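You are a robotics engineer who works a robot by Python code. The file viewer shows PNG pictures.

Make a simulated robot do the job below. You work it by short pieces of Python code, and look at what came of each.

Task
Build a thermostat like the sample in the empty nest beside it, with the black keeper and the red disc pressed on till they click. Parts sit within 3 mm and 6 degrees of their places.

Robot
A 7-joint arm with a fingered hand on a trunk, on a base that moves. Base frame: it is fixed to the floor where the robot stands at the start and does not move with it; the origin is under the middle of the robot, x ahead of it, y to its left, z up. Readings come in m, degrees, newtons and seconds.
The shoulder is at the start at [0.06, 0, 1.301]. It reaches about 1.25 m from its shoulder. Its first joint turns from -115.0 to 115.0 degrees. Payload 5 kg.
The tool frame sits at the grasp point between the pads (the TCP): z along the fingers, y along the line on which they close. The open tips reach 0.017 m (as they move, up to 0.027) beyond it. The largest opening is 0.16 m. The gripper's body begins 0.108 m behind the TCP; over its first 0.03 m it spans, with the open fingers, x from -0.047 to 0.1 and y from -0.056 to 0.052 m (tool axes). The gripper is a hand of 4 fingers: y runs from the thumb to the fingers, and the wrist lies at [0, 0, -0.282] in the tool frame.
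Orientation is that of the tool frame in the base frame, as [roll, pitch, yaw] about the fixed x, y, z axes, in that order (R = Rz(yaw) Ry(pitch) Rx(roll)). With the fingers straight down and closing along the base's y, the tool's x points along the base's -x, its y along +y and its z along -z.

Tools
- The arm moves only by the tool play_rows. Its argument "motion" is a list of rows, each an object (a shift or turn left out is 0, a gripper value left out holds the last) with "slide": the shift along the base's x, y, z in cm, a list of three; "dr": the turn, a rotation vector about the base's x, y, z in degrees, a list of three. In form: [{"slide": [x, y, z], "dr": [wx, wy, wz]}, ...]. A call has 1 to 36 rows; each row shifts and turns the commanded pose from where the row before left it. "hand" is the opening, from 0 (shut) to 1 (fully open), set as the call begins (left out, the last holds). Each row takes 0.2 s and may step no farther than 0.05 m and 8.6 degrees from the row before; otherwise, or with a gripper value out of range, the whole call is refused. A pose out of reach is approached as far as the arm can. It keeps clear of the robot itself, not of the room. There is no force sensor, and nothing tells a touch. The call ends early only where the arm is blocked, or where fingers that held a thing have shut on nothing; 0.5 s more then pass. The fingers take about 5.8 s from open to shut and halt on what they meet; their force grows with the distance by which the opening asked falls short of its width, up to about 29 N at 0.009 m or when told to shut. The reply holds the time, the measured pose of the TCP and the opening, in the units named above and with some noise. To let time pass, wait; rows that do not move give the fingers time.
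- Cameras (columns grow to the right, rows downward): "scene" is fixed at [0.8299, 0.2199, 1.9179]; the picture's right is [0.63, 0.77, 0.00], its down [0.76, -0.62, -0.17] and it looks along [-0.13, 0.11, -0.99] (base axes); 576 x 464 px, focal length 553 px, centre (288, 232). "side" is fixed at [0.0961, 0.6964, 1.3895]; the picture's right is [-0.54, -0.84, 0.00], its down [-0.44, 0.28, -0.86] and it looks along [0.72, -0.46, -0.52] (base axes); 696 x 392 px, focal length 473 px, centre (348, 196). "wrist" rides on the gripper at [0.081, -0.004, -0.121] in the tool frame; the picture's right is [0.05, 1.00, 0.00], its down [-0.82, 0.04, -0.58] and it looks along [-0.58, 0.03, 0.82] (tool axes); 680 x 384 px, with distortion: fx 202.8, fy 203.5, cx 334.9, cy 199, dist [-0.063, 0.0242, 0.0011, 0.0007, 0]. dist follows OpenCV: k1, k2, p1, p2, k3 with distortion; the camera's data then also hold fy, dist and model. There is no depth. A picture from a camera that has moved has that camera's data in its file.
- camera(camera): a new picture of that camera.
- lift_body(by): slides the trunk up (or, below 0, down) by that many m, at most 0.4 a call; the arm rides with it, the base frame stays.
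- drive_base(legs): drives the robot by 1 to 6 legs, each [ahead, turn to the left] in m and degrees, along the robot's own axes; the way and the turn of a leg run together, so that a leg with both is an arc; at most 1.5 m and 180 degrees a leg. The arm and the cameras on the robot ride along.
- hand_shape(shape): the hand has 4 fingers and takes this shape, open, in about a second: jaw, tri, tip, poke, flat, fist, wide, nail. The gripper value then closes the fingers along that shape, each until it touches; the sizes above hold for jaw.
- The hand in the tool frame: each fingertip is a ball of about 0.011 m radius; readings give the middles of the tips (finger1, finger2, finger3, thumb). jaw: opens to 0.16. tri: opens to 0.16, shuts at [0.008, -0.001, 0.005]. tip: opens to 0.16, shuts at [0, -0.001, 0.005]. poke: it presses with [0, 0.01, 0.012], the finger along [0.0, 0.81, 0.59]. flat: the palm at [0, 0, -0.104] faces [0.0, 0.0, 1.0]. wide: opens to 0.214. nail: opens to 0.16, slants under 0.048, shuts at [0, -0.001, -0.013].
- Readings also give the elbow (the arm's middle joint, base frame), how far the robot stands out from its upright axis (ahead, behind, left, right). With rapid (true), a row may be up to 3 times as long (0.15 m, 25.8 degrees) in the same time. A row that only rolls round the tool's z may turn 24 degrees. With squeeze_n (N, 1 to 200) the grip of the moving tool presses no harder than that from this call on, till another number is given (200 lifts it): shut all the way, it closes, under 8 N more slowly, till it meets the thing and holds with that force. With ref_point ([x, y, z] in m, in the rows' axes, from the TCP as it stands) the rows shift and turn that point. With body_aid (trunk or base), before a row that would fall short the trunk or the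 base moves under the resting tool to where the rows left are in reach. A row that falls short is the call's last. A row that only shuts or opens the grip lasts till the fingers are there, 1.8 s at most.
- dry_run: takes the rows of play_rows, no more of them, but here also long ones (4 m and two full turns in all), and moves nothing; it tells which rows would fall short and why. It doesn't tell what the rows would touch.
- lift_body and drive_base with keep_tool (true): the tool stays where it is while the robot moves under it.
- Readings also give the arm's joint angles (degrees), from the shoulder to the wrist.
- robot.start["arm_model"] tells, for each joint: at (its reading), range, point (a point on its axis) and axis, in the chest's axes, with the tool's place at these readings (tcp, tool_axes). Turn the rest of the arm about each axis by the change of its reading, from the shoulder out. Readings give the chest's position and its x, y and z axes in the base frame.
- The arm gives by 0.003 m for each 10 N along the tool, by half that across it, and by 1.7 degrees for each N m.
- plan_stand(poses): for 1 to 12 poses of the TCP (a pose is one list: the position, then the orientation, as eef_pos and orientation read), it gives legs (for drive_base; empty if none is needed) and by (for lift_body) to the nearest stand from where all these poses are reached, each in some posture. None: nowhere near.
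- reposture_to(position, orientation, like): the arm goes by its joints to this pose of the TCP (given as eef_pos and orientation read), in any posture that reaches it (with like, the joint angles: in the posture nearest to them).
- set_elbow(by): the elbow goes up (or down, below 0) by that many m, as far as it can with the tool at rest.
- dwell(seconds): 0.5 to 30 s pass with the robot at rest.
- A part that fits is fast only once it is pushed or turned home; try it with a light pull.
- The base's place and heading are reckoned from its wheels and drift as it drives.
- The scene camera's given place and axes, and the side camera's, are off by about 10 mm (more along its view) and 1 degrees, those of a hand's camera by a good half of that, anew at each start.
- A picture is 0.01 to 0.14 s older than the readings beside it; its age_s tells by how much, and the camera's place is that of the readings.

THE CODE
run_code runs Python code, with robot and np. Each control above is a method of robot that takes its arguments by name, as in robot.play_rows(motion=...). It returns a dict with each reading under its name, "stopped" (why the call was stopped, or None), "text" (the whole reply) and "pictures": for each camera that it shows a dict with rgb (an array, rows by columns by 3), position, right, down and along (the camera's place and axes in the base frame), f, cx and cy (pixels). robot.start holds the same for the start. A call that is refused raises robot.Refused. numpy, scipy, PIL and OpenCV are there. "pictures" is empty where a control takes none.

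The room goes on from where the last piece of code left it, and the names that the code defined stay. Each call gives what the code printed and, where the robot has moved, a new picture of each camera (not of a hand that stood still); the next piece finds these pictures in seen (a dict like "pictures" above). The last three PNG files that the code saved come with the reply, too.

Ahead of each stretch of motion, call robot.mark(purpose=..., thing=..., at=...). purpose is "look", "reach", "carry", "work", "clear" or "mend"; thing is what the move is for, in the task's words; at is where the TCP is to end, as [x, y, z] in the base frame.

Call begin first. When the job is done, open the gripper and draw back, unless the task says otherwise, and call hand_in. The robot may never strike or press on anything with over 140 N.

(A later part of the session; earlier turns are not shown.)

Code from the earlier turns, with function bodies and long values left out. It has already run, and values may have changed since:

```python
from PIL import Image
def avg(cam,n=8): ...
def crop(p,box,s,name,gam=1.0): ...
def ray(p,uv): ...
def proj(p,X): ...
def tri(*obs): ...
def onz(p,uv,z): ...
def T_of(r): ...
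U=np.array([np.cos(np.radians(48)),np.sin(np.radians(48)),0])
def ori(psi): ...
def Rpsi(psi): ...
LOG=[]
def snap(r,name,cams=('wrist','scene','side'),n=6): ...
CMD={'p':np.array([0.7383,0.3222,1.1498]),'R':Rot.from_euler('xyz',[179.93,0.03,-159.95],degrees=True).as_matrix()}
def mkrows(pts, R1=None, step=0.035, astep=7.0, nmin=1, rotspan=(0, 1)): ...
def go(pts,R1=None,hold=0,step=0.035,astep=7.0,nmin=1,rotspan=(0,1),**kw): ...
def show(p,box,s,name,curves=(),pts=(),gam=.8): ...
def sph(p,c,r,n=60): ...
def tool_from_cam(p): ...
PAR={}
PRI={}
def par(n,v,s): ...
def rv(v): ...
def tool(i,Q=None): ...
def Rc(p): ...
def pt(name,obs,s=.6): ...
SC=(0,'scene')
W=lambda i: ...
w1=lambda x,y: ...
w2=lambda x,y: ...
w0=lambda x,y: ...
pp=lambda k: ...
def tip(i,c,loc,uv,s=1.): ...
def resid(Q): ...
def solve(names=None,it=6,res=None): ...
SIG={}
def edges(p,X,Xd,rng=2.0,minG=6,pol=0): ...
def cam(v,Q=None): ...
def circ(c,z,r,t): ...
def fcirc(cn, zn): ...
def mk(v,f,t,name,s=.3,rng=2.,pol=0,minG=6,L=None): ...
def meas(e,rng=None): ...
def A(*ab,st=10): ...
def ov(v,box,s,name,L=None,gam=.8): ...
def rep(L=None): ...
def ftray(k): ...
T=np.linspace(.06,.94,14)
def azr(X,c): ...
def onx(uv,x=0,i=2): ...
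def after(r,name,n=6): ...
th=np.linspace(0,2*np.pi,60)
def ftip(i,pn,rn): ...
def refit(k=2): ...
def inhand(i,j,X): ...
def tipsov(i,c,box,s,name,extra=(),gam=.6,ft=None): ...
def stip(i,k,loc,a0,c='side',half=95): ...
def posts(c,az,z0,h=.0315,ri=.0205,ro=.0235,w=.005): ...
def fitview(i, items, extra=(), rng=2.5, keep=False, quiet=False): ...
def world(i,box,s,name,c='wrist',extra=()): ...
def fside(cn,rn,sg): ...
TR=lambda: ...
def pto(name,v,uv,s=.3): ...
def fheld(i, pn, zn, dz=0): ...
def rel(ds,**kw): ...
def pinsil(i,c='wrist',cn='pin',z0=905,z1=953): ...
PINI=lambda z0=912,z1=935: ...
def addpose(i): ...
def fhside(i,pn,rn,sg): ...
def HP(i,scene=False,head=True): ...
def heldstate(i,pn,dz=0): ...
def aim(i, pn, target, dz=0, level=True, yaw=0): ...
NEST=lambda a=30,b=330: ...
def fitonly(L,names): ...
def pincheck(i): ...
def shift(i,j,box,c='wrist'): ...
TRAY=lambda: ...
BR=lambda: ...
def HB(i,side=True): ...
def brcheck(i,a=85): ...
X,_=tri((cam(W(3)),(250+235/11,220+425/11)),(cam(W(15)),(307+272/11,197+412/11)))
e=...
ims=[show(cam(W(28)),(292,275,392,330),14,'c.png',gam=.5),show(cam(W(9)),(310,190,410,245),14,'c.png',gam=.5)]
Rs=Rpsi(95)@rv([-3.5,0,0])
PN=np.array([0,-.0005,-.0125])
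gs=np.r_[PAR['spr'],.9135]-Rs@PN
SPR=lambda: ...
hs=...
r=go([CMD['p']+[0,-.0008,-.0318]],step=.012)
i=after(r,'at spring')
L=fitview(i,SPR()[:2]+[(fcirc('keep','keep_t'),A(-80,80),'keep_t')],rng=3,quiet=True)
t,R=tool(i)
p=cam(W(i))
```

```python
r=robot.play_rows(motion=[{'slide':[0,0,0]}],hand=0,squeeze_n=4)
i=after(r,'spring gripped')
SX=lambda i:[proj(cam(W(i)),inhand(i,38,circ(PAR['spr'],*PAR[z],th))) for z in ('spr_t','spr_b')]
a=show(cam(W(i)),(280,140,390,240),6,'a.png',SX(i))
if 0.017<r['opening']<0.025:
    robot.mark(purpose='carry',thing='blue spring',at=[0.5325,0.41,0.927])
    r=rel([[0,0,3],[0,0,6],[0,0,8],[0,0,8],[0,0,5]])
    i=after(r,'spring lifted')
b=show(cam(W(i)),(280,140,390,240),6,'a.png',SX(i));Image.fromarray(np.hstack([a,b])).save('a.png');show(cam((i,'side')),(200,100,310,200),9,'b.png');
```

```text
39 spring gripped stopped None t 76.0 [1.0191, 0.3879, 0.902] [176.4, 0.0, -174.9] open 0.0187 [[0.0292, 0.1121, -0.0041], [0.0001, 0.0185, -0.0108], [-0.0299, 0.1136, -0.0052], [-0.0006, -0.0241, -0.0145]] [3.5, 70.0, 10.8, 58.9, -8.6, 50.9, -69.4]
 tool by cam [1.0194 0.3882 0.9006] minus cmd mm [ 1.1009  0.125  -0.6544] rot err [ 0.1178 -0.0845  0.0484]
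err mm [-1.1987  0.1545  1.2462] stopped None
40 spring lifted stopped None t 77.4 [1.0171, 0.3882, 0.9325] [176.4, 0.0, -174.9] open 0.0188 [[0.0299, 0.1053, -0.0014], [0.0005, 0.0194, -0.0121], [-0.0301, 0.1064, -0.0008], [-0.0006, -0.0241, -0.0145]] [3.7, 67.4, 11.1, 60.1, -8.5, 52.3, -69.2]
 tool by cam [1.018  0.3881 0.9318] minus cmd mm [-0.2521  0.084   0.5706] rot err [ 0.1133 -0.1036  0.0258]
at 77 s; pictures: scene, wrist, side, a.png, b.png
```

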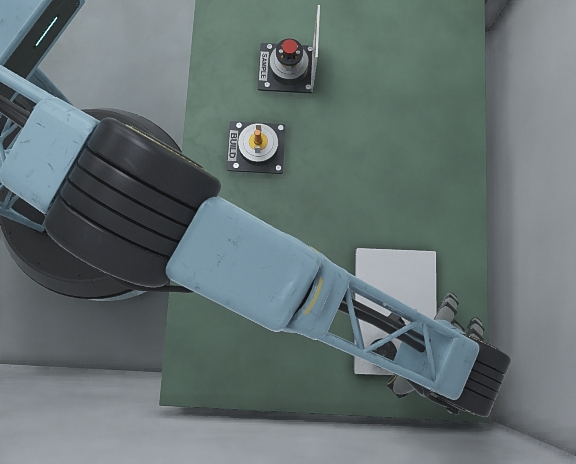

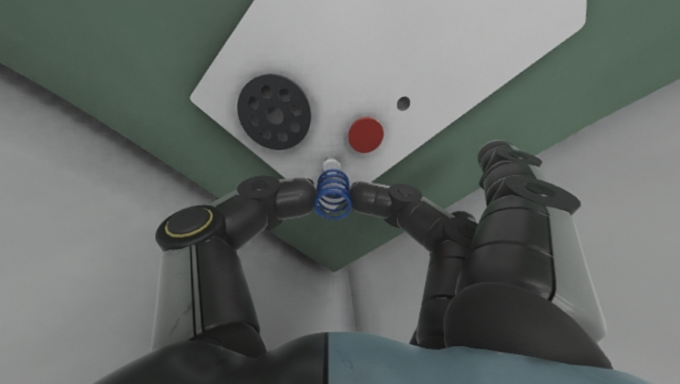

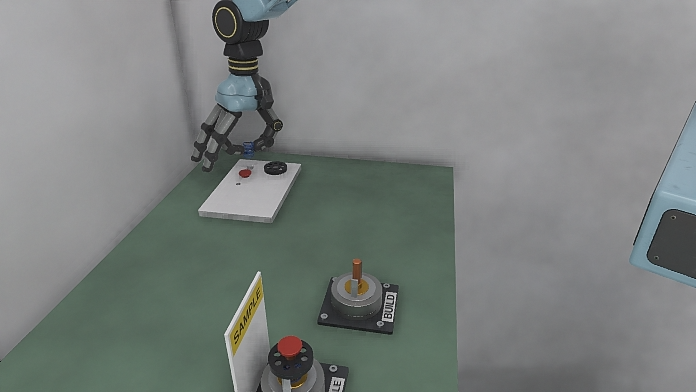

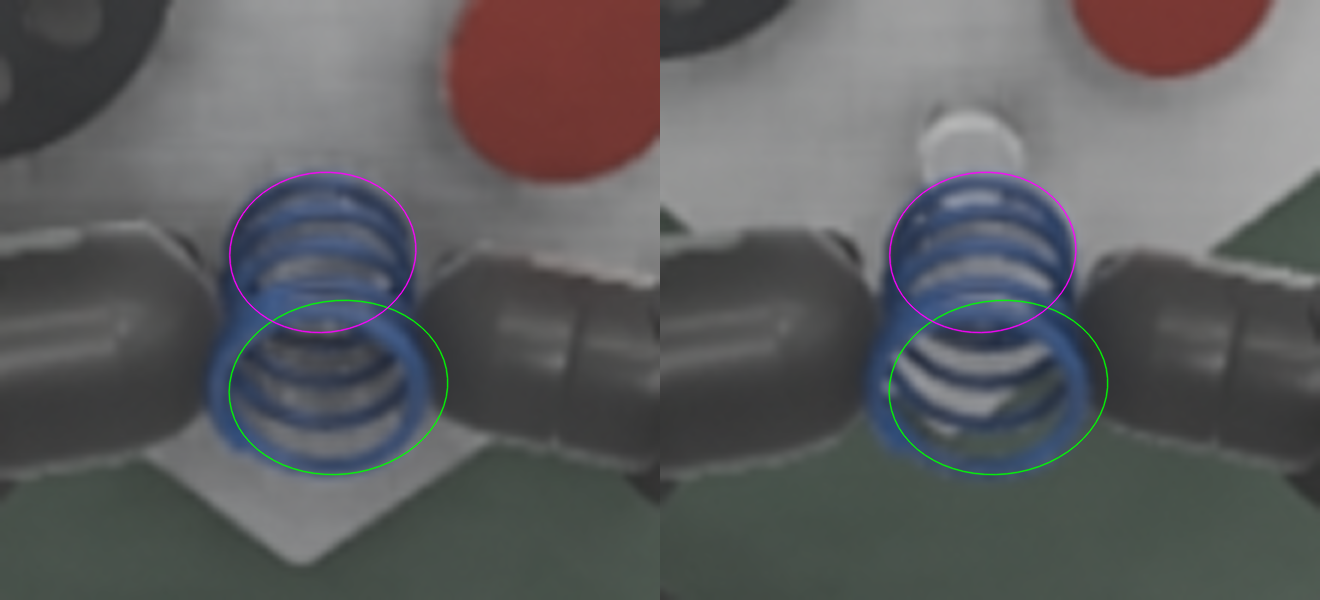

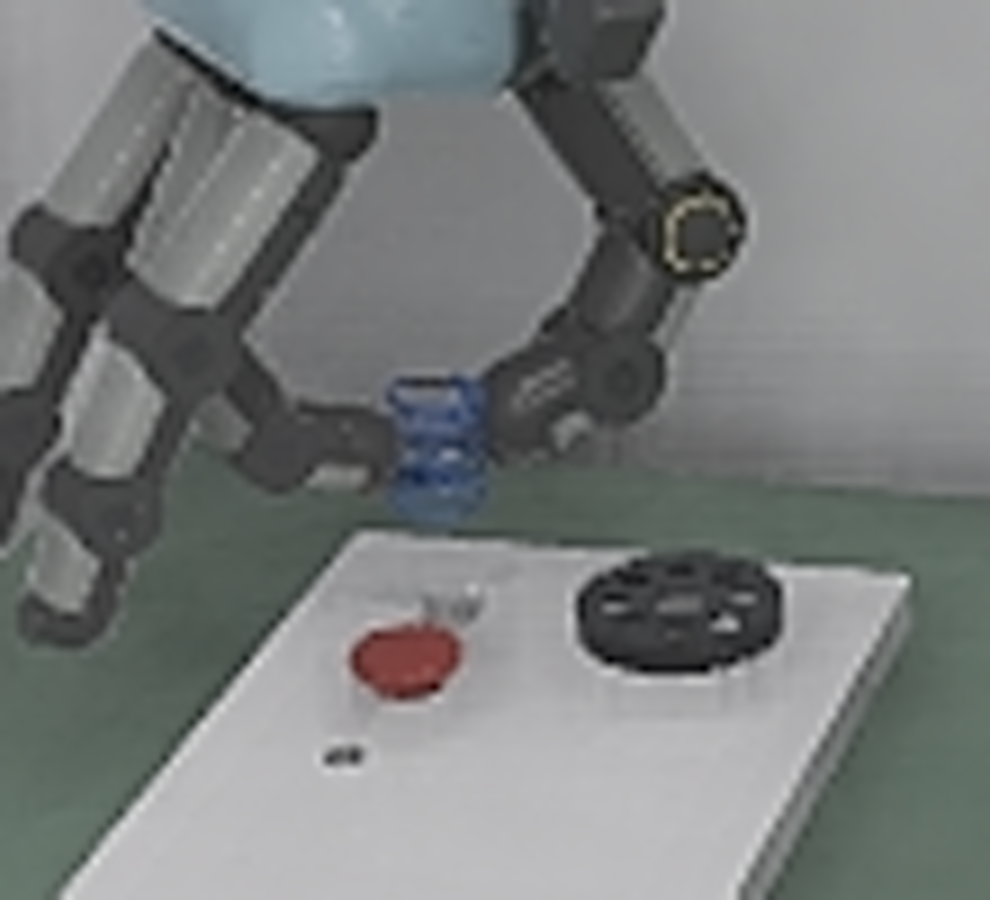

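```python
tgt=np.r_[PAR['bb'],.987]+U*.0018-[.0012,-.0006,0]
r=go([CMD['p']+[-.04,0,.055],tgt+[.06,0,.012],tgt],Rpsi(48.4),step=.04,rotspan=(.1,1))
i=after(r,'spring over pin')
par('hs',[0,-.0013,.0073,0,0],[.002,.002,.001,5,5]);LS=PAR['spr_t'][0]-PAR['spr_b'][0]
def HS(i,side=True,bot=True):
    o=[(fheld(i,'hs','spr_t',-LS),A(-80,80,st=16),'hs_t')]
    if bot: o+=[(fheld(i,'hs','spr_b'),A(100,260,st=16),'hs_b')]
    if side: o+=[(fheld(i,'hs','spr_b'),A(100,260,st=20),'hs_b',(i,'side')),(fheld(i,'hs','spr_t',-LS),A(-80,80,st=20),'hs_t',(i,'side'))]
    return o
L=fitview(i,NEST(75,290)+HS(i),['hs'],rng=2.5)
c,ax=heldstate(i,'hs');print('minus brass',(c[:2]-PAR['bb'])*1000)
ov(W(i),(270,85,410,235),6,'a.png',L);ov((i,'side'),(310,205,410,325),8,'b.png',L);
```

```text
rows 17 err mm [ 0.7883 -1.6163  0.7   ] stopped None
41 spring over pin stopped None t 81.3 [0.5326, 0.4108, 0.9877] [-179.8, -0.1, 138.4] open 0.0188 [[0.0299, 0.1053, -0.0014], [0.0005, 0.0194, -0.0121], [-0.0301, 0.1064, -0.0008], [-0.0006, -0.0241, -0.0145]] [-31.9, 32.9, -3.9, 129.7, 7.2, 17.8, -6.6]
 tool by cam [0.5337 0.4123 0.9884] minus cmd mm [ 1.8553 -0.1242  1.3804] rot err [-0.1287  0.1227  0.0148]
(41, 'wrist') nest_o 21 / 22 med -0.09 rms 0.33
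(41, 'wrist') hs_t 9 / 11 med 0.27 rms 0.54
(41, 'wrist') hs_b 10 / 11 med 0.01 rms 0.38
(41, 'side') hs_b 8 / 9 med -0.51 rms 0.53
(41, 'side') hs_t 6 / 9 med -0.62 rms 0.72
w [ 0.0005 -0.0007 -0.0011  0.0455 -0.0434 -0.0006] tool [0.5342 0.4116 0.9872] minus cmd [ 2.4024 -0.777   0.2309]
hs [-0.0006 -0.0015  0.0077  0.3416  0.7597] [0.0003 0.0001 0.0008 0.591  1.6004]
held [0.5337 0.4101 0.9796] minus bh mm [ 1.1386 -0.416 ] axis down [-0.0153  0.0029 -0.9999] tilt 0.8897931663309913 tool-cmd [ 2.4024 -0.777   0.2309]
minus brass [ 1.8687 -0.3645]
at 81 s; pictures: scene, wrist, side, a.png, b.png
```

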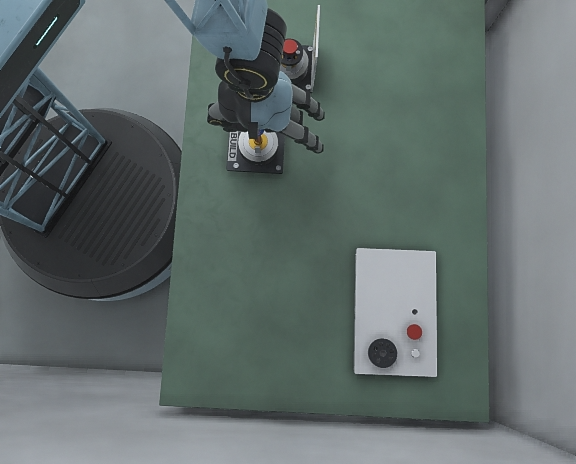

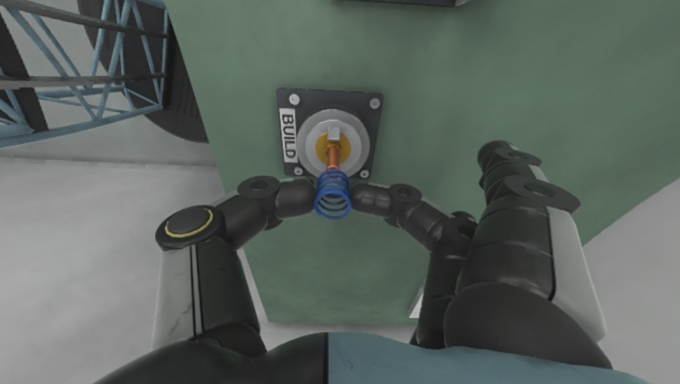

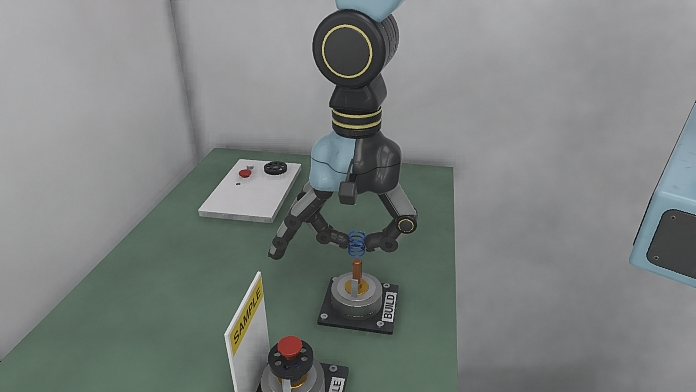

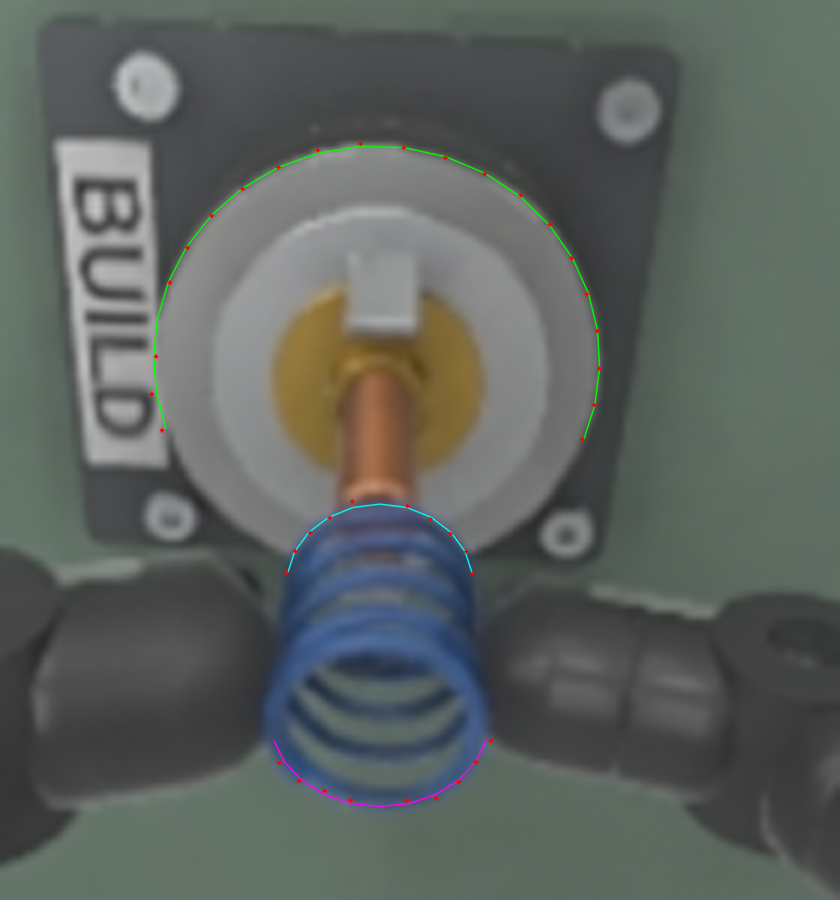

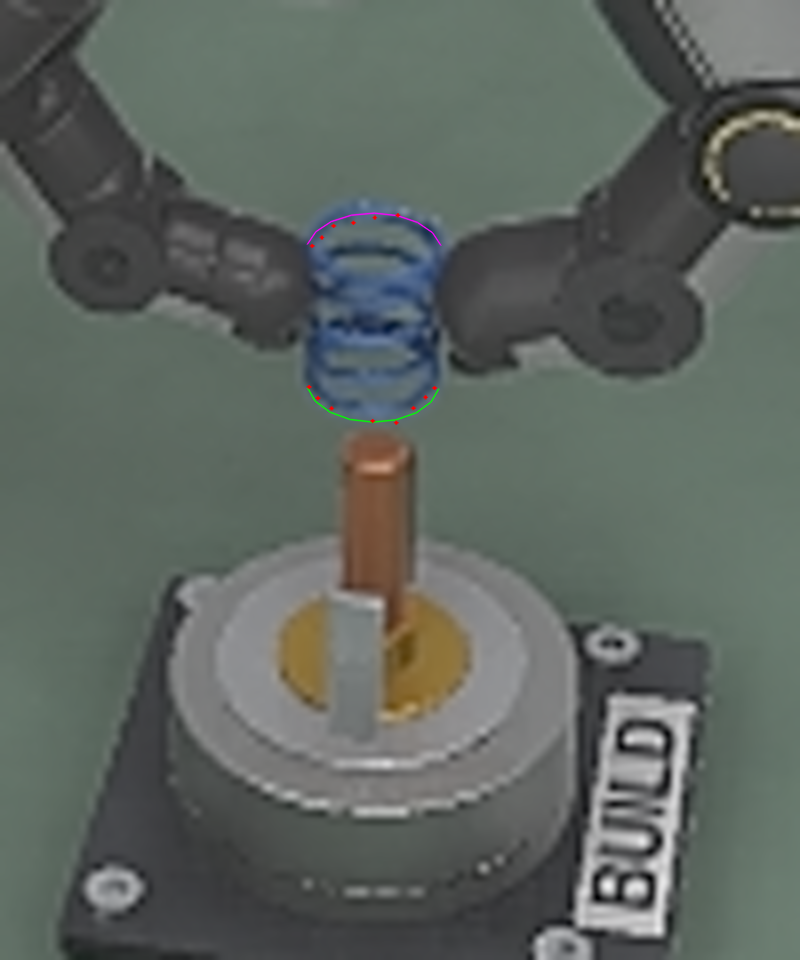

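```python
r=rel([[-.8,.2,-5],[-.6,.1,-9],[0,0,-11],[0,0,-11],[0,0,-8],[0,0,-4]])
i=after(r,'spring above hub')
def spcheck(i):
    L=fitview(i,NEST(95,270)+[(fcirc('bb','bb_t'),A(-150,-95,95,150),'bb')],[],rng=3)
    c,ax=heldstate(i,'hs');print('minus brass',(c[:2]-PAR['bb'])*1000)
    p=cam(W(i));show(p,(270,110,410,250),6,'a.png',[proj(p,it[0](PAR,p,it[1])) for it in HS(i,False)]+[proj(p,e['f'](PAR,p,e['t0'])) for e in L[:1]]);ov((i,'side'),(310,225,410,325),9,'b.png',L);return c
c=spcheck(i)
```

```text
err mm [-0.4117  1.3837  1.7   ] stopped None
42 spring above hub stopped None t 83.0 [0.53, 0.4141, 0.9407] [179.9, -0.1, 138.5] open 0.0188 [[0.0299, 0.1053, -0.0014], [0.0005, 0.0194, -0.0121], [-0.0301, 0.1064, -0.0008], [-0.0006, -0.0241, -0.0145]] [-30.9, 38.7, -2.4, 129.3, 7.8, 12.1, -6.9]
 tool by cam [0.5288 0.4148 0.939 ] minus cmd mm [-1.5904  2.0868  0.0011] rot err [ 0.0921 -0.0754  0.0568]
(42, 'wrist') nest_o 9 / 18 med 0.10 rms 0.49
(42, 'wrist') bb 12 / 12 med -0.12 rms 0.45
w [ 0.0022 -0.0013 -0.0008 -0.001  -0.0151  0.001 ] tool [0.531  0.4135 0.9382] minus cmd [ 0.6203  0.7983 -0.8085]
held [0.5305 0.412  0.9305] minus bh mm [-2.0197  1.4822] axis down [-0.0123  0.0059 -0.9999] tilt 0.7821406775095796 tool-cmd [ 0.6203  0.7983 -0.8085]
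minus brass [-1.2896  1.5336]
at 83 s; pictures: scene, wrist, side, a.png, b.png
```

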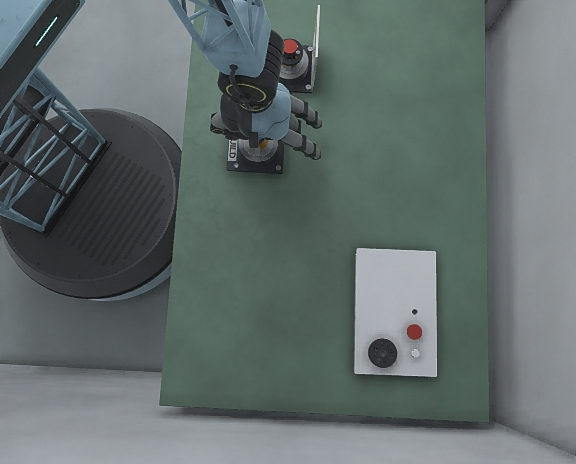

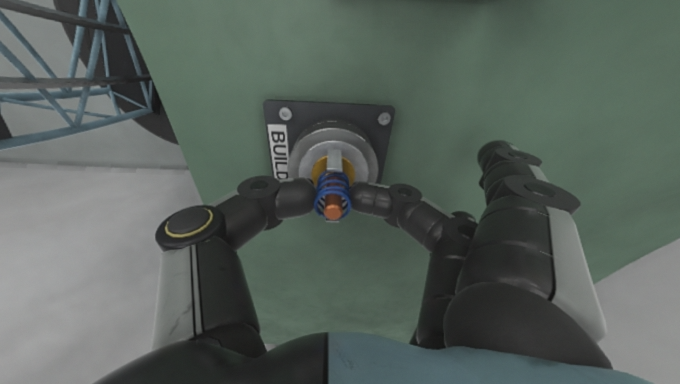

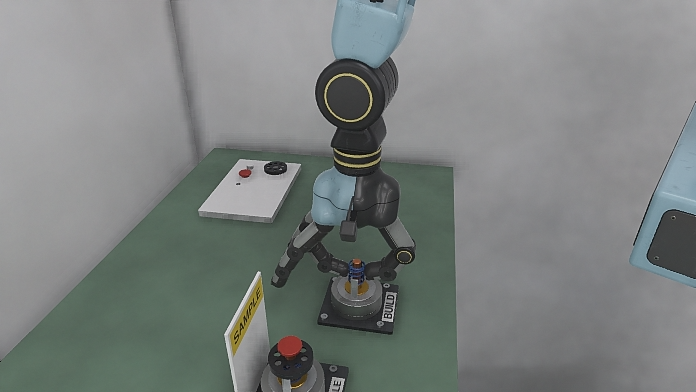

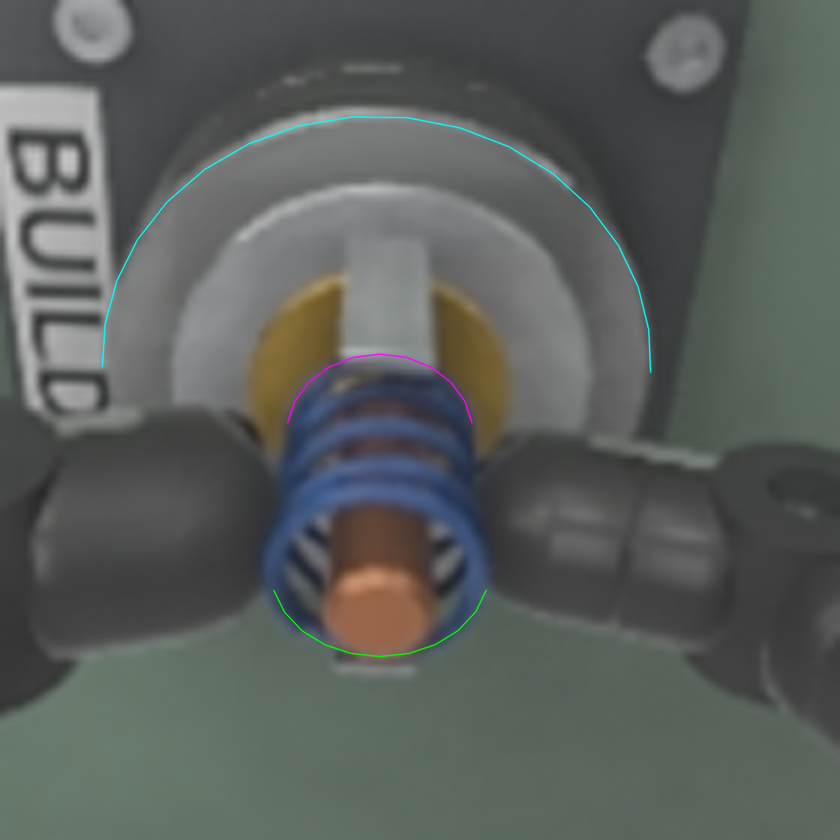

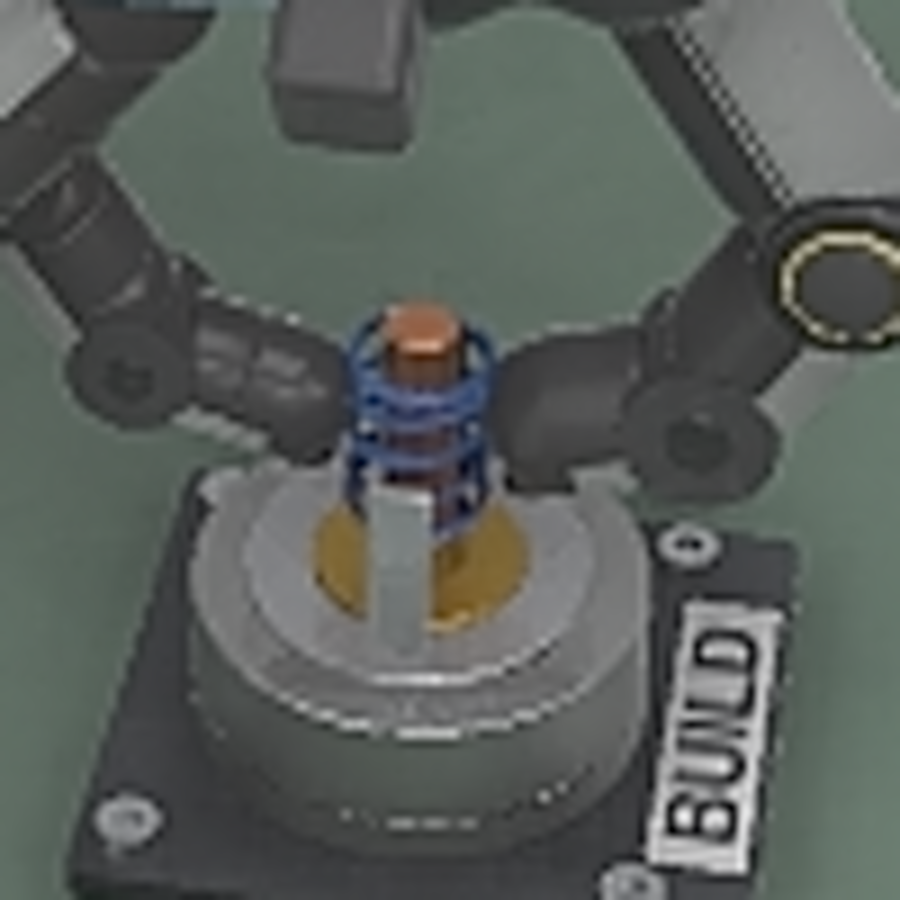

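```python
def fscrew(n):
    def f(Q,p,t): return circ(Q[n],Q[n][2],Q['scr_r'][0],np.radians(t))
    return f
par('scr_r',[.0053],.001)
# polarity that means "brighter inside" for circles made by circ()
p=cam(W(36));t_=A(0,350);X=fcirc('nest','nest_o')(PAR,p,t_);uv,n,ok=edges(p,X,fcirc('nest','nest_o')(PAR,p,t_+1e-3));BI=-np.sign(((uv-uv.mean(0))*n).sum());print(BI)
L=[]
for j in (18,24,30,36):
    for n_ in ('s_TL','s_TR'): mk(W(j),fscrew(n_),A(0,330,st=30),n_,pol=BI,L=L)
fitonly(L,['scr_r'])
def locate(i,items=(),extra=(),a=95,init=(.0013,-.0005,.0005),screws=('s_TL','s_TR'),quiet=True,rng=2.):
    par('w%d'%i,[0]*6,[.002]*3+[.1]*3);LOG[i].setdefault('T',tool_from_cam(LOG[i]['wrist']))
    PRI['w%d'%i][0][:3]=[.0015,-.001,.0005]
    PAR['w%d'%i][:3]=[.0015,-.001,.0005] if init is None else (CMD['p']+init-LOG[i]['T'][0]+[.0015,-.001,.0005])/2
    L=[]
    mk(W(i),fcirc('nest','nest_o'),A(a,365-a),'nest_o',pol=BI,L=L,rng=3.5,s=.4)
    for n_ in screws: mk(W(i),fscrew(n_),A(0,330,st=30),n_,pol=BI,L=L,rng=3,s=.4)
    def res(Q):
        cs={v:cam(v,Q) for v in set(e['v'] for e in L)}
        return np.concatenate([((proj(cs[e['v']],e['f'](Q,cs[e['v']],e['t']))-e['uv'])*e['n']).sum(1)/e['s'] for e in L if len(e['t'])])
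    for k in range(2):
        solve(['w%d'%i],3,res)
        for e in L: meas(e,1.5)
    for it in items: mk(it[3] if len(it)>3 else W(i),it[0],it[1],it[2],s=.4,rng=rng,L=L,pol=it[4] if len(it)>4 else 0,minG=4)
    for k in range(3):
        solve(['w%d'%i]+list(extra),3,res)
        for e in L: meas(e,1.25)
    print('rms',solve(['w%d'%i]+list(extra),3,res))
    if not quiet: rep(L)
    print('tool',tool(i)[0],'minus cmd',(tool(i)[0]-CMD['p'])*1000)
    for n in extra: print(n,PAR[n],SIG[n])
    return L
def spcheck(i):
    L=locate(i,[(fcirc('bb','bb_t'),A(-150,-95,95,150),'bb')],['bb'],quiet=False)
    c,ax=heldstate(i,'hs');print('minus brass',(c[:2]-PAR['bb'])*1000)
    p=cam(W(i));show(p,(270,100,410,250),6,'a.png',[proj(p,it[0](PAR,p,it[1])) for it in HS(i,False)]+[proj(p,e['f'](PAR,p,e['t0'])) for e in L[:3]]);return c
c=spcheck(i)
```

```text
1.0
(18, 'wrist') s_TL 12 / 12 med 0.10 rms 0.19
(18, 'wrist') s_TR 12 / 12 med 0.11 rms 0.27
(24, 'wrist') s_TL 12 / 12 med 0.01 rms 0.07
(24, 'wrist') s_TR 12 / 12 med 0.04 rms 0.27
(30, 'wrist') s_TL 12 / 12 med -0.06 rms 0.21
(30, 'wrist') s_TR 12 / 12 med 0.03 rms 0.26
(36, 'wrist') s_TL 12 / 12 med -0.02 rms 0.10
(36, 'wrist') s_TR 12 / 12 med -0.02 rms 0.12
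scr_r [0.0051] [0.]
rms 0.8728826100964475
(42, 'wrist') nest_o 17 / 18 med 0.17 rms 0.42
(42, 'wrist') s_TL 12 / 12 med -0.05 rms 0.17
(42, 'wrist') s_TR 12 / 12 med 0.01 rms 0.22
(42, 'wrist') bb 12 / 12 med 0.17 rms 0.46
tool [0.5313 0.4131 0.9395] minus cmd [0.9214 0.4149 0.4967]
bb [0.5327 0.4097] [0.0002 0.0002]
held [0.5308 0.4116 0.9318] minus bh mm [-1.7282  1.1009] axis down [-0.0137  0.0062 -0.9999] tilt 0.8632680226076588 tool-cmd [0.9214 0.4149 0.4967]
minus brass [-1.9005  1.9617]
at 83 s; pictures: a.png
```

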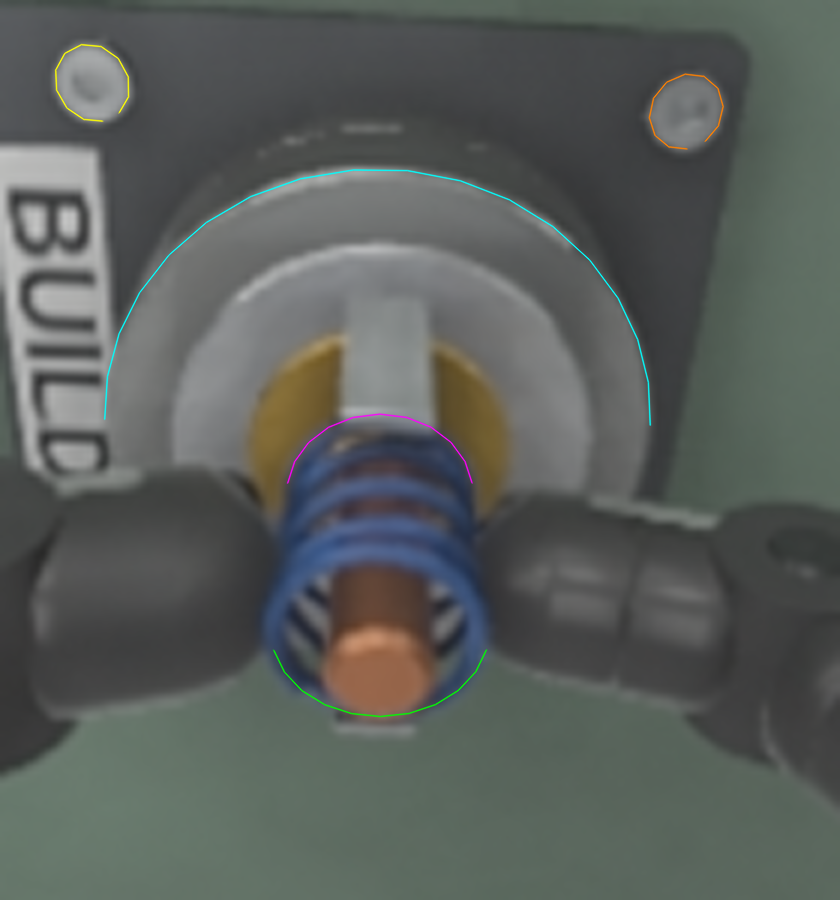

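```python
r=rel([[.8,-.8,-2.5]])
i=after(r,'spring trim');c=spcheck(i)
if np.linalg.norm(c[:2]-[.5322,.4102])<.001:
    dz=(c[2]-.9193)*1000
    r=rel([[0,0,-dz*f] for f in (.2,.3,.3,.2)])
    i=after(r,'spring down');c=spcheck(i)
show(cam((i,'side')),(310,225,410,325),9,'b.png');
```

```text
err mm [-0.6117 -0.1163  1.4   ] stopped None
43 spring trim stopped None t 83.5 [0.5306, 0.4118, 0.9379] [179.9, -0.1, 138.5] open 0.0188 [[0.0299, 0.1053, -0.0014], [0.0005, 0.0194, -0.0121], [-0.0301, 0.1064, -0.0008], [-0.0006, -0.0241, -0.0145]] [-30.7, 38.9, -2.4, 129.2, 7.7, 11.9, -7.0]
 tool by cam [0.5304 0.4141 0.9382] minus cmd mm [-0.7804  2.1702  1.6657] rot err [ 0.0833 -0.127   0.0586]
rms 0.8568220627896681
(43, 'wrist') nest_o 17 / 18 med 0.21 rms 0.48
(43, 'wrist') s_TL 12 / 12 med -0.05 rms 0.16
(43, 'wrist') s_TR 12 / 12 med -0.06 rms 0.19
(43, 'wrist') bb 12 / 12 med 0.09 rms 0.36
tool [0.5323 0.4125 0.9384] minus cmd [1.0791 0.6272 1.8747]
bb [0.5328 0.4098] [0.0002 0.0002]
held [0.5318 0.411  0.9307] minus bh mm [-0.7629  0.5112] axis down [-0.0127  0.006  -0.9999] tilt 0.8070017782671032 tool-cmd [1.0791 0.6272 1.8747]
minus brass [-1.0126  1.2306]
err mm [-0.3117 -0.0163 -0.1881] stopped None
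44 spring down stopped None t 84.7 [0.5309, 0.4119, 0.9249] [179.9, -0.1, 138.5] open 0.0188 [[0.0299, 0.1053, -0.0014], [0.0005, 0.0194, -0.0121], [-0.0301, 0.1064, -0.0008], [-0.0006, -0.0241, -0.0145]] [-30.5, 40.4, -2.1, 129.0, 7.8, 10.6, -7.1]
 tool by cam [0.5298 0.4127 0.9252] minus cmd mm [-1.4233  0.7718  0.0704] rot err [ 0.135  -0.0711  0.1428]
rms 0.704590645700049
(44, 'wrist') nest_o 17 / 18 med 0.26 rms 0.36
(44, 'wrist') s_TL 12 / 12 med -0.09 rms 0.17
(44, 'wrist') s_TR 12 / 12 med -0.05 rms 0.23
(44, 'wrist') bb 12 / 12 med -0.01 rms 0.29
tool [0.532  0.412  0.9262] minus cmd [0.833  0.1027 1.0696]
bb [0.5331 0.4095] [0.0002 0.0002]
held [0.5315 0.4105 0.9185] minus bh mm [-1.0145 -0.0029] axis down [-0.0137  0.0074 -0.9999] tilt 0.890109993913621 tool-cmd [0.833  0.1027 1.0696]
minus brass [-1.5484  1.064 ]
at 85 s; pictures: scene, wrist, side, a.png, b.png
```

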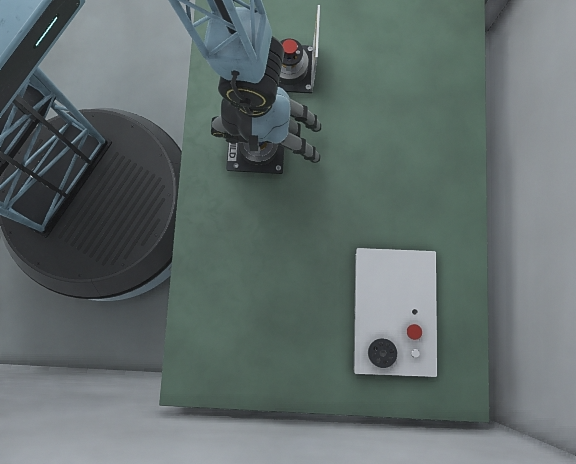

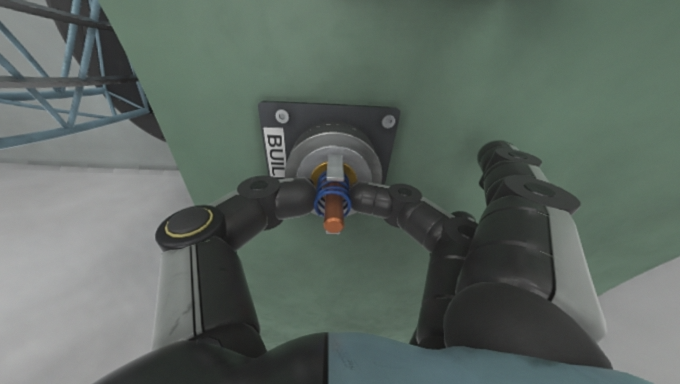

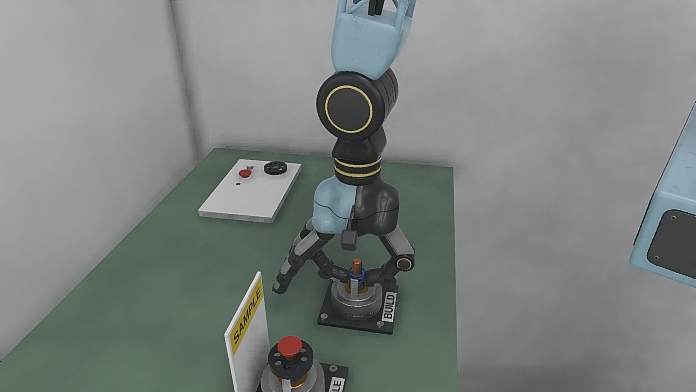

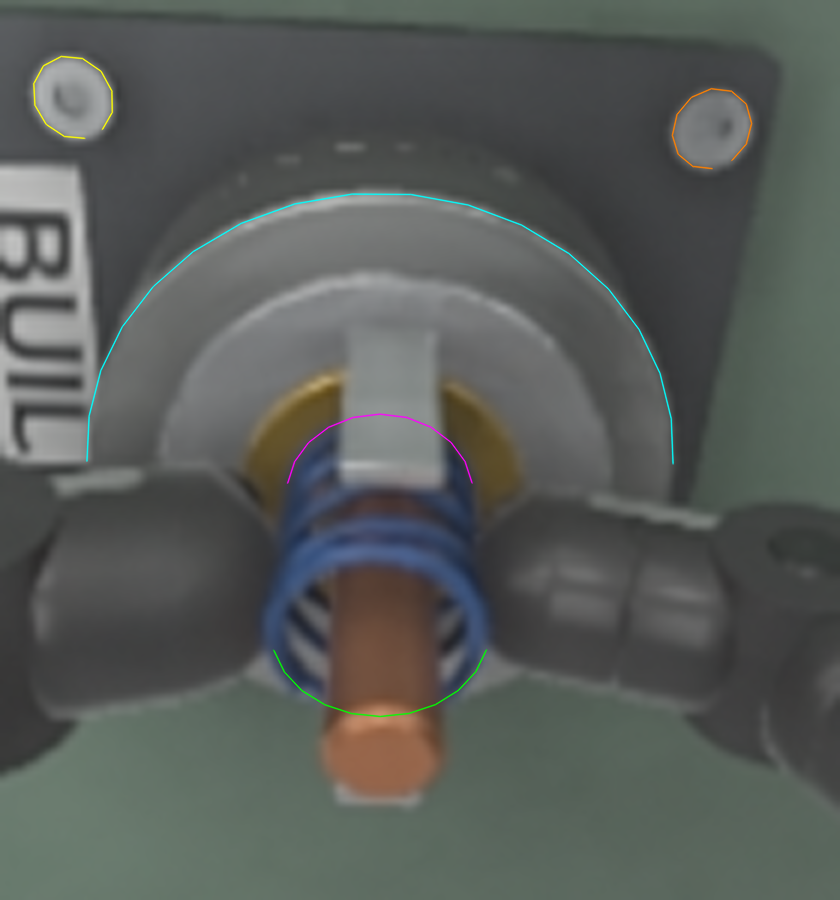

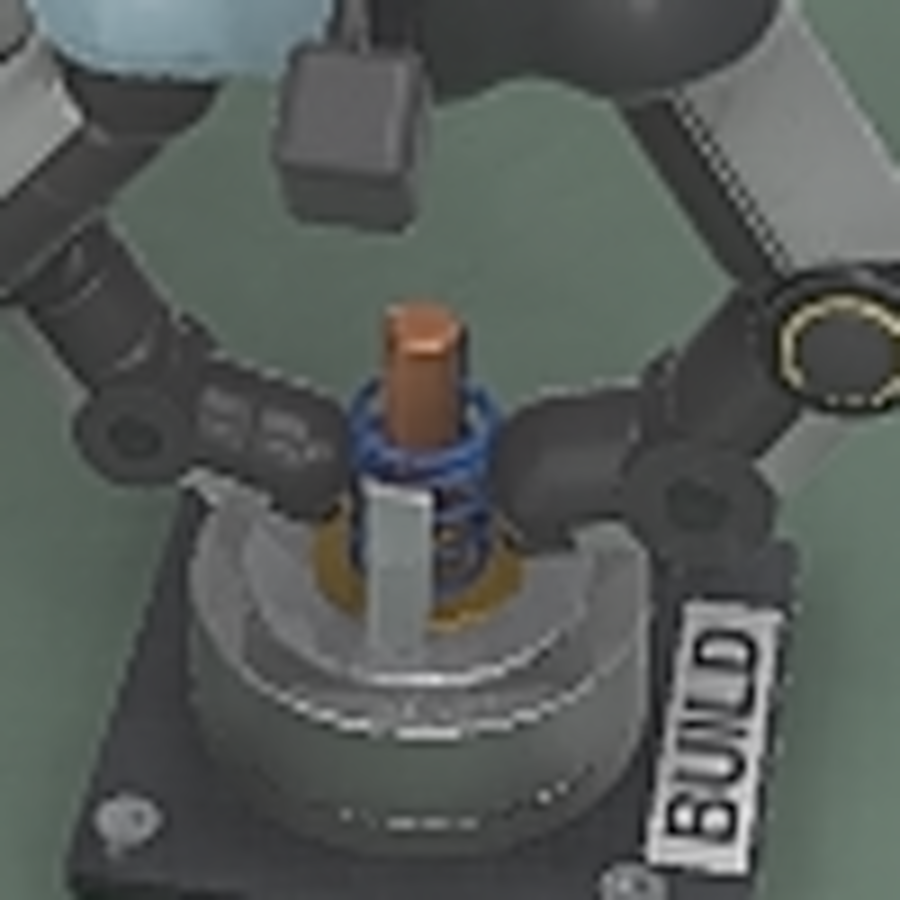

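```python
robot.mark(purpose='clear',thing='blue spring',at=[0.57,0.41,1.005])
r=rel([[0,0,0]]*3,hand=.049/.16);print(r['opening'])
r=go([CMD['p']+[0,0,.068],[0.57,0.41,1.008]],step=.028)
i=after(r,'clear of spring')
par('bs',[.532,.4103],1);par('bs_t',[.947,.0118],[1,.0001])
L=locate(i,[(fcirc('bp','bp_t'),A(-100,100,st=16),'bp_t'),(fcirc('bp','bp_t'),A(-80,80,st=20),'bp_t',(i,'side')),(fcirc('bh','bh_o'),A(-100,-30,30,100),'bh_o')],['bp','bh'],a=5,screws=('s_TL','s_TR','s_BL','s_BR'))
ov(W(i),(240,40,380,180),6,'a.png',L)
robot.mark(purpose='reach',thing='black keeper',at=[float(PAR['keep'][0]),float(PAR['keep'][1]),0.893])
Rk=Rpsi(18.2);gk=np.r_[PAR['keep'],.8929]-Rk@[0,-.001,0]
r=go([gk+[-.035,.005,.075],gk+[0,0,.024]],Rk,step=.042)
i=after(r,'over keeper')
KP=lambda:[(fcirc('red','red_t'),A(-100,100,st=15),'red'),(fcirc('keep','keep_b'),A(110,250),'keep_b'),(fcirc('keep','keep_t'),A(-40,40),'keep_t'),(ftray(1),.35+T*.35,'tray1')]
L=fitview(i,KP(),rng=3)
t,R=tool(i);print('keeper in tool',(R.T@(np.r_[PAR['keep'],.8929]-t))*1000)
ov(W(i),(200,70,500,260),4,'b.png',L);
world(i,(310,235,410,335),9,'c.png','side',extra=posts(PAR['bh'],138.4,.9168,ro=.0225)+[circ(PAR['bs'],*PAR['bs_t'],th)]);
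```

```text
err mm [-0.4117 -0.2163 -0.0881] stopped None
0.0492
rows 5 err mm [-1.5  0.7  1.6] stopped None
45 clear of spring stopped None t 88.3 [0.5685, 0.4107, 1.0096] [179.9, -0.1, 138.4] open 0.0492 [[0.0306, 0.1238, -0.015], [-0.0005, 0.0354, -0.011], [-0.0299, 0.1231, -0.013], [0.0001, -0.0376, -0.0128]] [-28.5, 31.7, -3.8, 126.7, 5.9, 21.8, -8.6]
 tool by cam [0.5688 0.4109 1.0082] minus cmd mm [-1.2451  0.9403  0.2349] rot err [ 0.0472 -0.0701 -0.0054]
rms 0.6327795952667179
tool [0.5701 0.4106 1.0094] minus cmd [0.128  0.6444 1.3512]
bp [0.5322 0.4105] [0.0002 0.0002]
bh [0.5322 0.4107] [0.0002 0.0002]
rows 14 err mm [ 1.5506 -1.2673 -0.2   ] stopped None
46 over keeper stopped None t 91.7 [0.9826, 0.3404, 0.9167] [-179.9, -0.3, 108.2] open 0.0492 [[0.0303, 0.1253, -0.0151], [-0.0005, 0.0354, -0.011], [-0.0299, 0.1231, -0.013], [0.0001, -0.0376, -0.0128]] [-6.1, 63.4, -9.8, 71.1, 12.5, 46.5, -5.1]
 tool by cam [0.9819 0.3417 0.916 ] minus cmd mm [ 0.8375  0.0791 -0.9151] rot err [0.1225 0.1076 0.0433]
(46, 'wrist') red 14 / 14 med 0.24 rms 0.38
(46, 'wrist') keep_b 15 / 15 med 0.24 rms 0.40
(46, 'wrist') keep_t 9 / 9 med 0.14 rms 0.18
(46, 'wrist') tray1 6 / 14 med 0.23 rms 0.27
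w [ 0.0002 -0.0002  0.0006  0.0776 -0.0281  0.0446] tool [0.982  0.3416 0.9166] minus cmd [ 0.9908 -0.0891 -0.2673]
keeper in tool [ 0.308  -1.9074 23.7345]
at 92 s; pictures: scene, wrist, side, a.png, b.png, c.png
```

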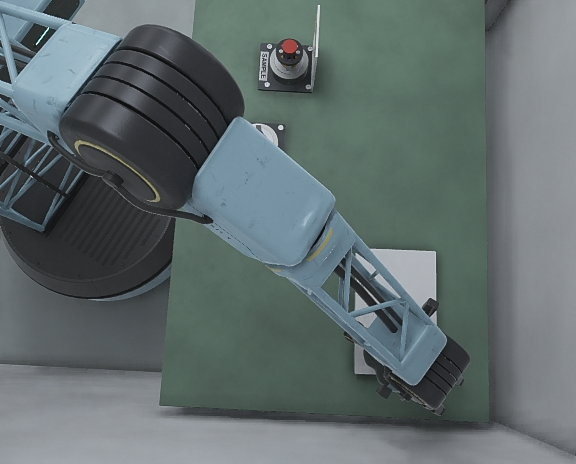

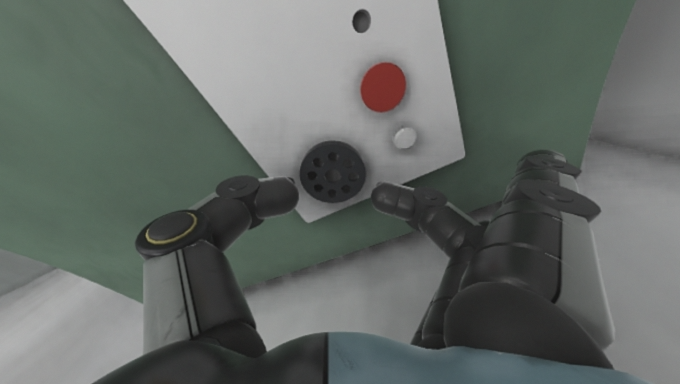

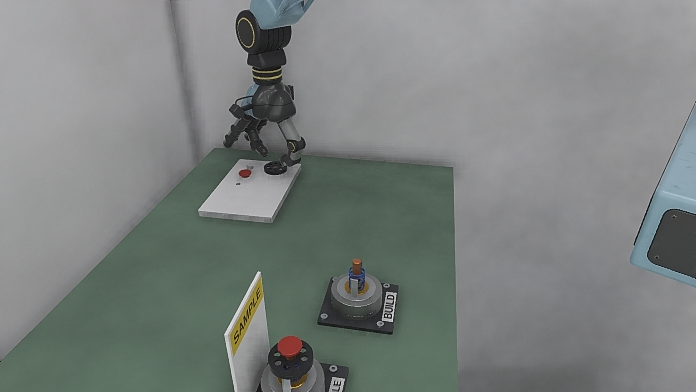

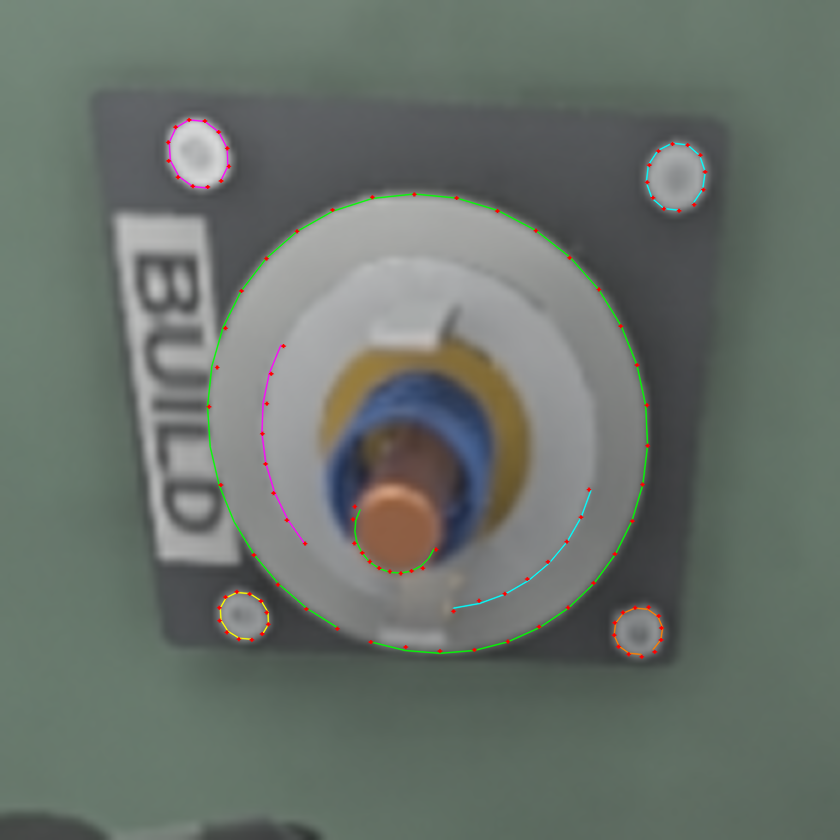

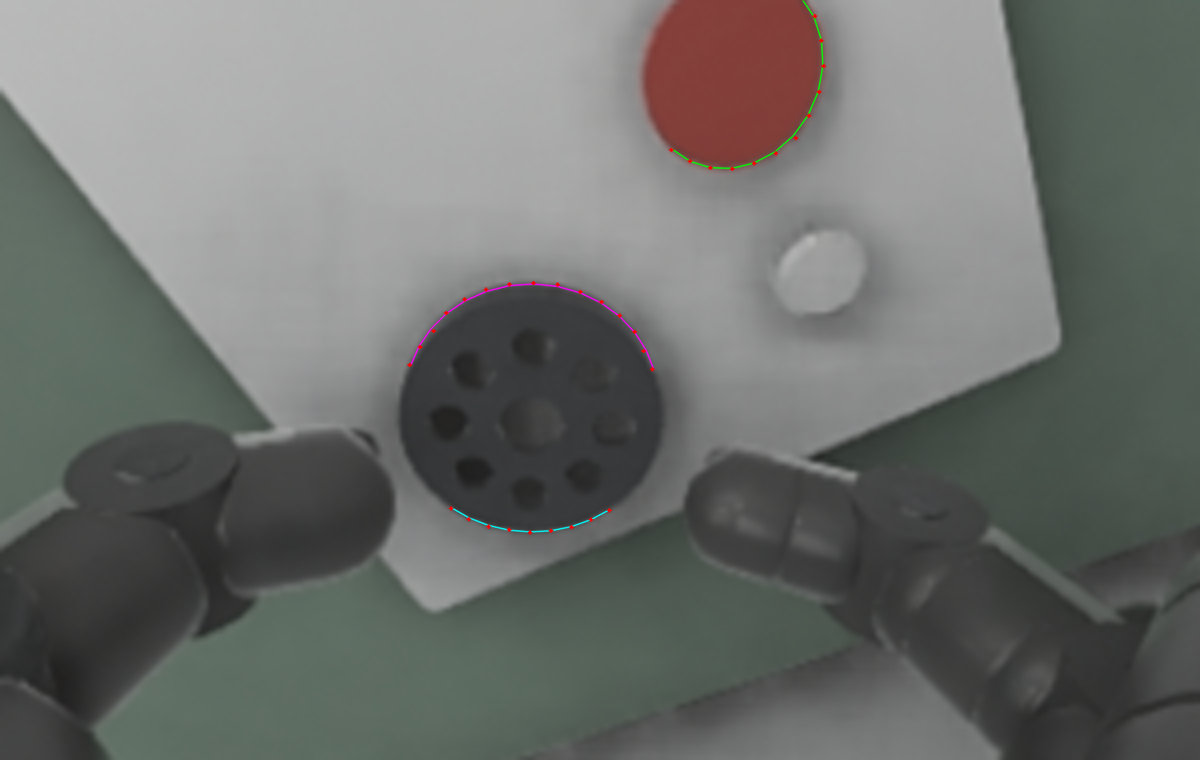

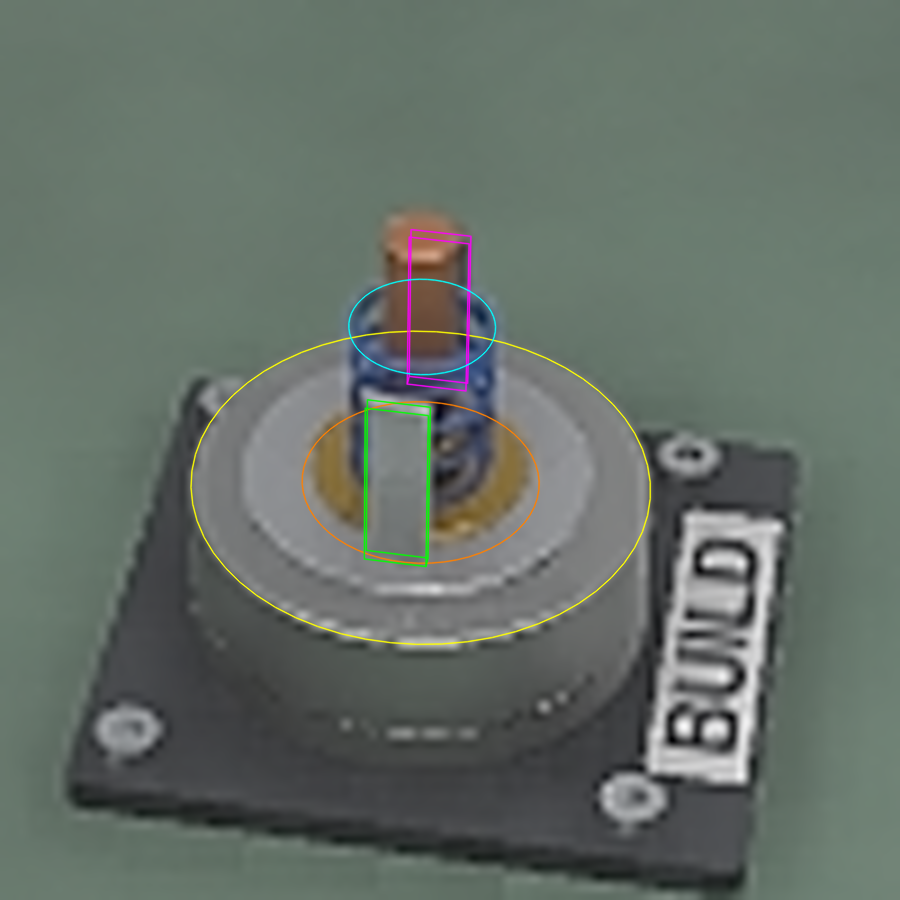

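```python
d_=Rk@[.3,-1.,0]
r=rel([[d_[0]*.6,d_[1]*.6,-5],[d_[0]*.4,d_[1]*.4,-7],[0,0,-5],[0,0,-3.5],[0,0,-2],[0,0,-1.5]])
i=after(r,'at keeper')
L=fitview(i,KP()[:3],rng=3,quiet=True)
t,R=tool(i);print('keeper in tool',(R.T@(np.r_[PAR['keep'],.8929]-t))*1000)
ov(W(i),(240,120,430,250),6,'a.png',L,gam=.6);show(cam((i,'side')),(225,125,315,190),12,'b.png',gam=.6);
```

```text
err mm [0.3942 1.06   1.6   ] stopped None
47 at keeper stopped None t 93.2 [0.9804, 0.3427, 0.8945] [180.0, -0.3, 108.2] open 0.0492 [[0.0303, 0.1253, -0.0151], [-0.0005, 0.0354, -0.011], [-0.0299, 0.1231, -0.013], [0.0001, -0.0376, -0.0128]] [-7.0, 65.2, -11.0, 70.9, 14.5, 45.2, -6.2]
 tool by cam [0.9801 0.3433 0.8938] minus cmd mm [0.0791 1.6242 0.911 ] rot err [ 0.1889  0.0808 -0.0011]
w [-0.0001 -0.0001 -0.0003 -0.0293  0.017   0.0801] tool [0.98   0.3432 0.8935] minus cmd [-0.0383  1.5164  0.5823]
keeper in tool [-1.7537 -0.4392  0.5771]
at 93 s; pictures: scene, wrist, side, a.png, b.png
```

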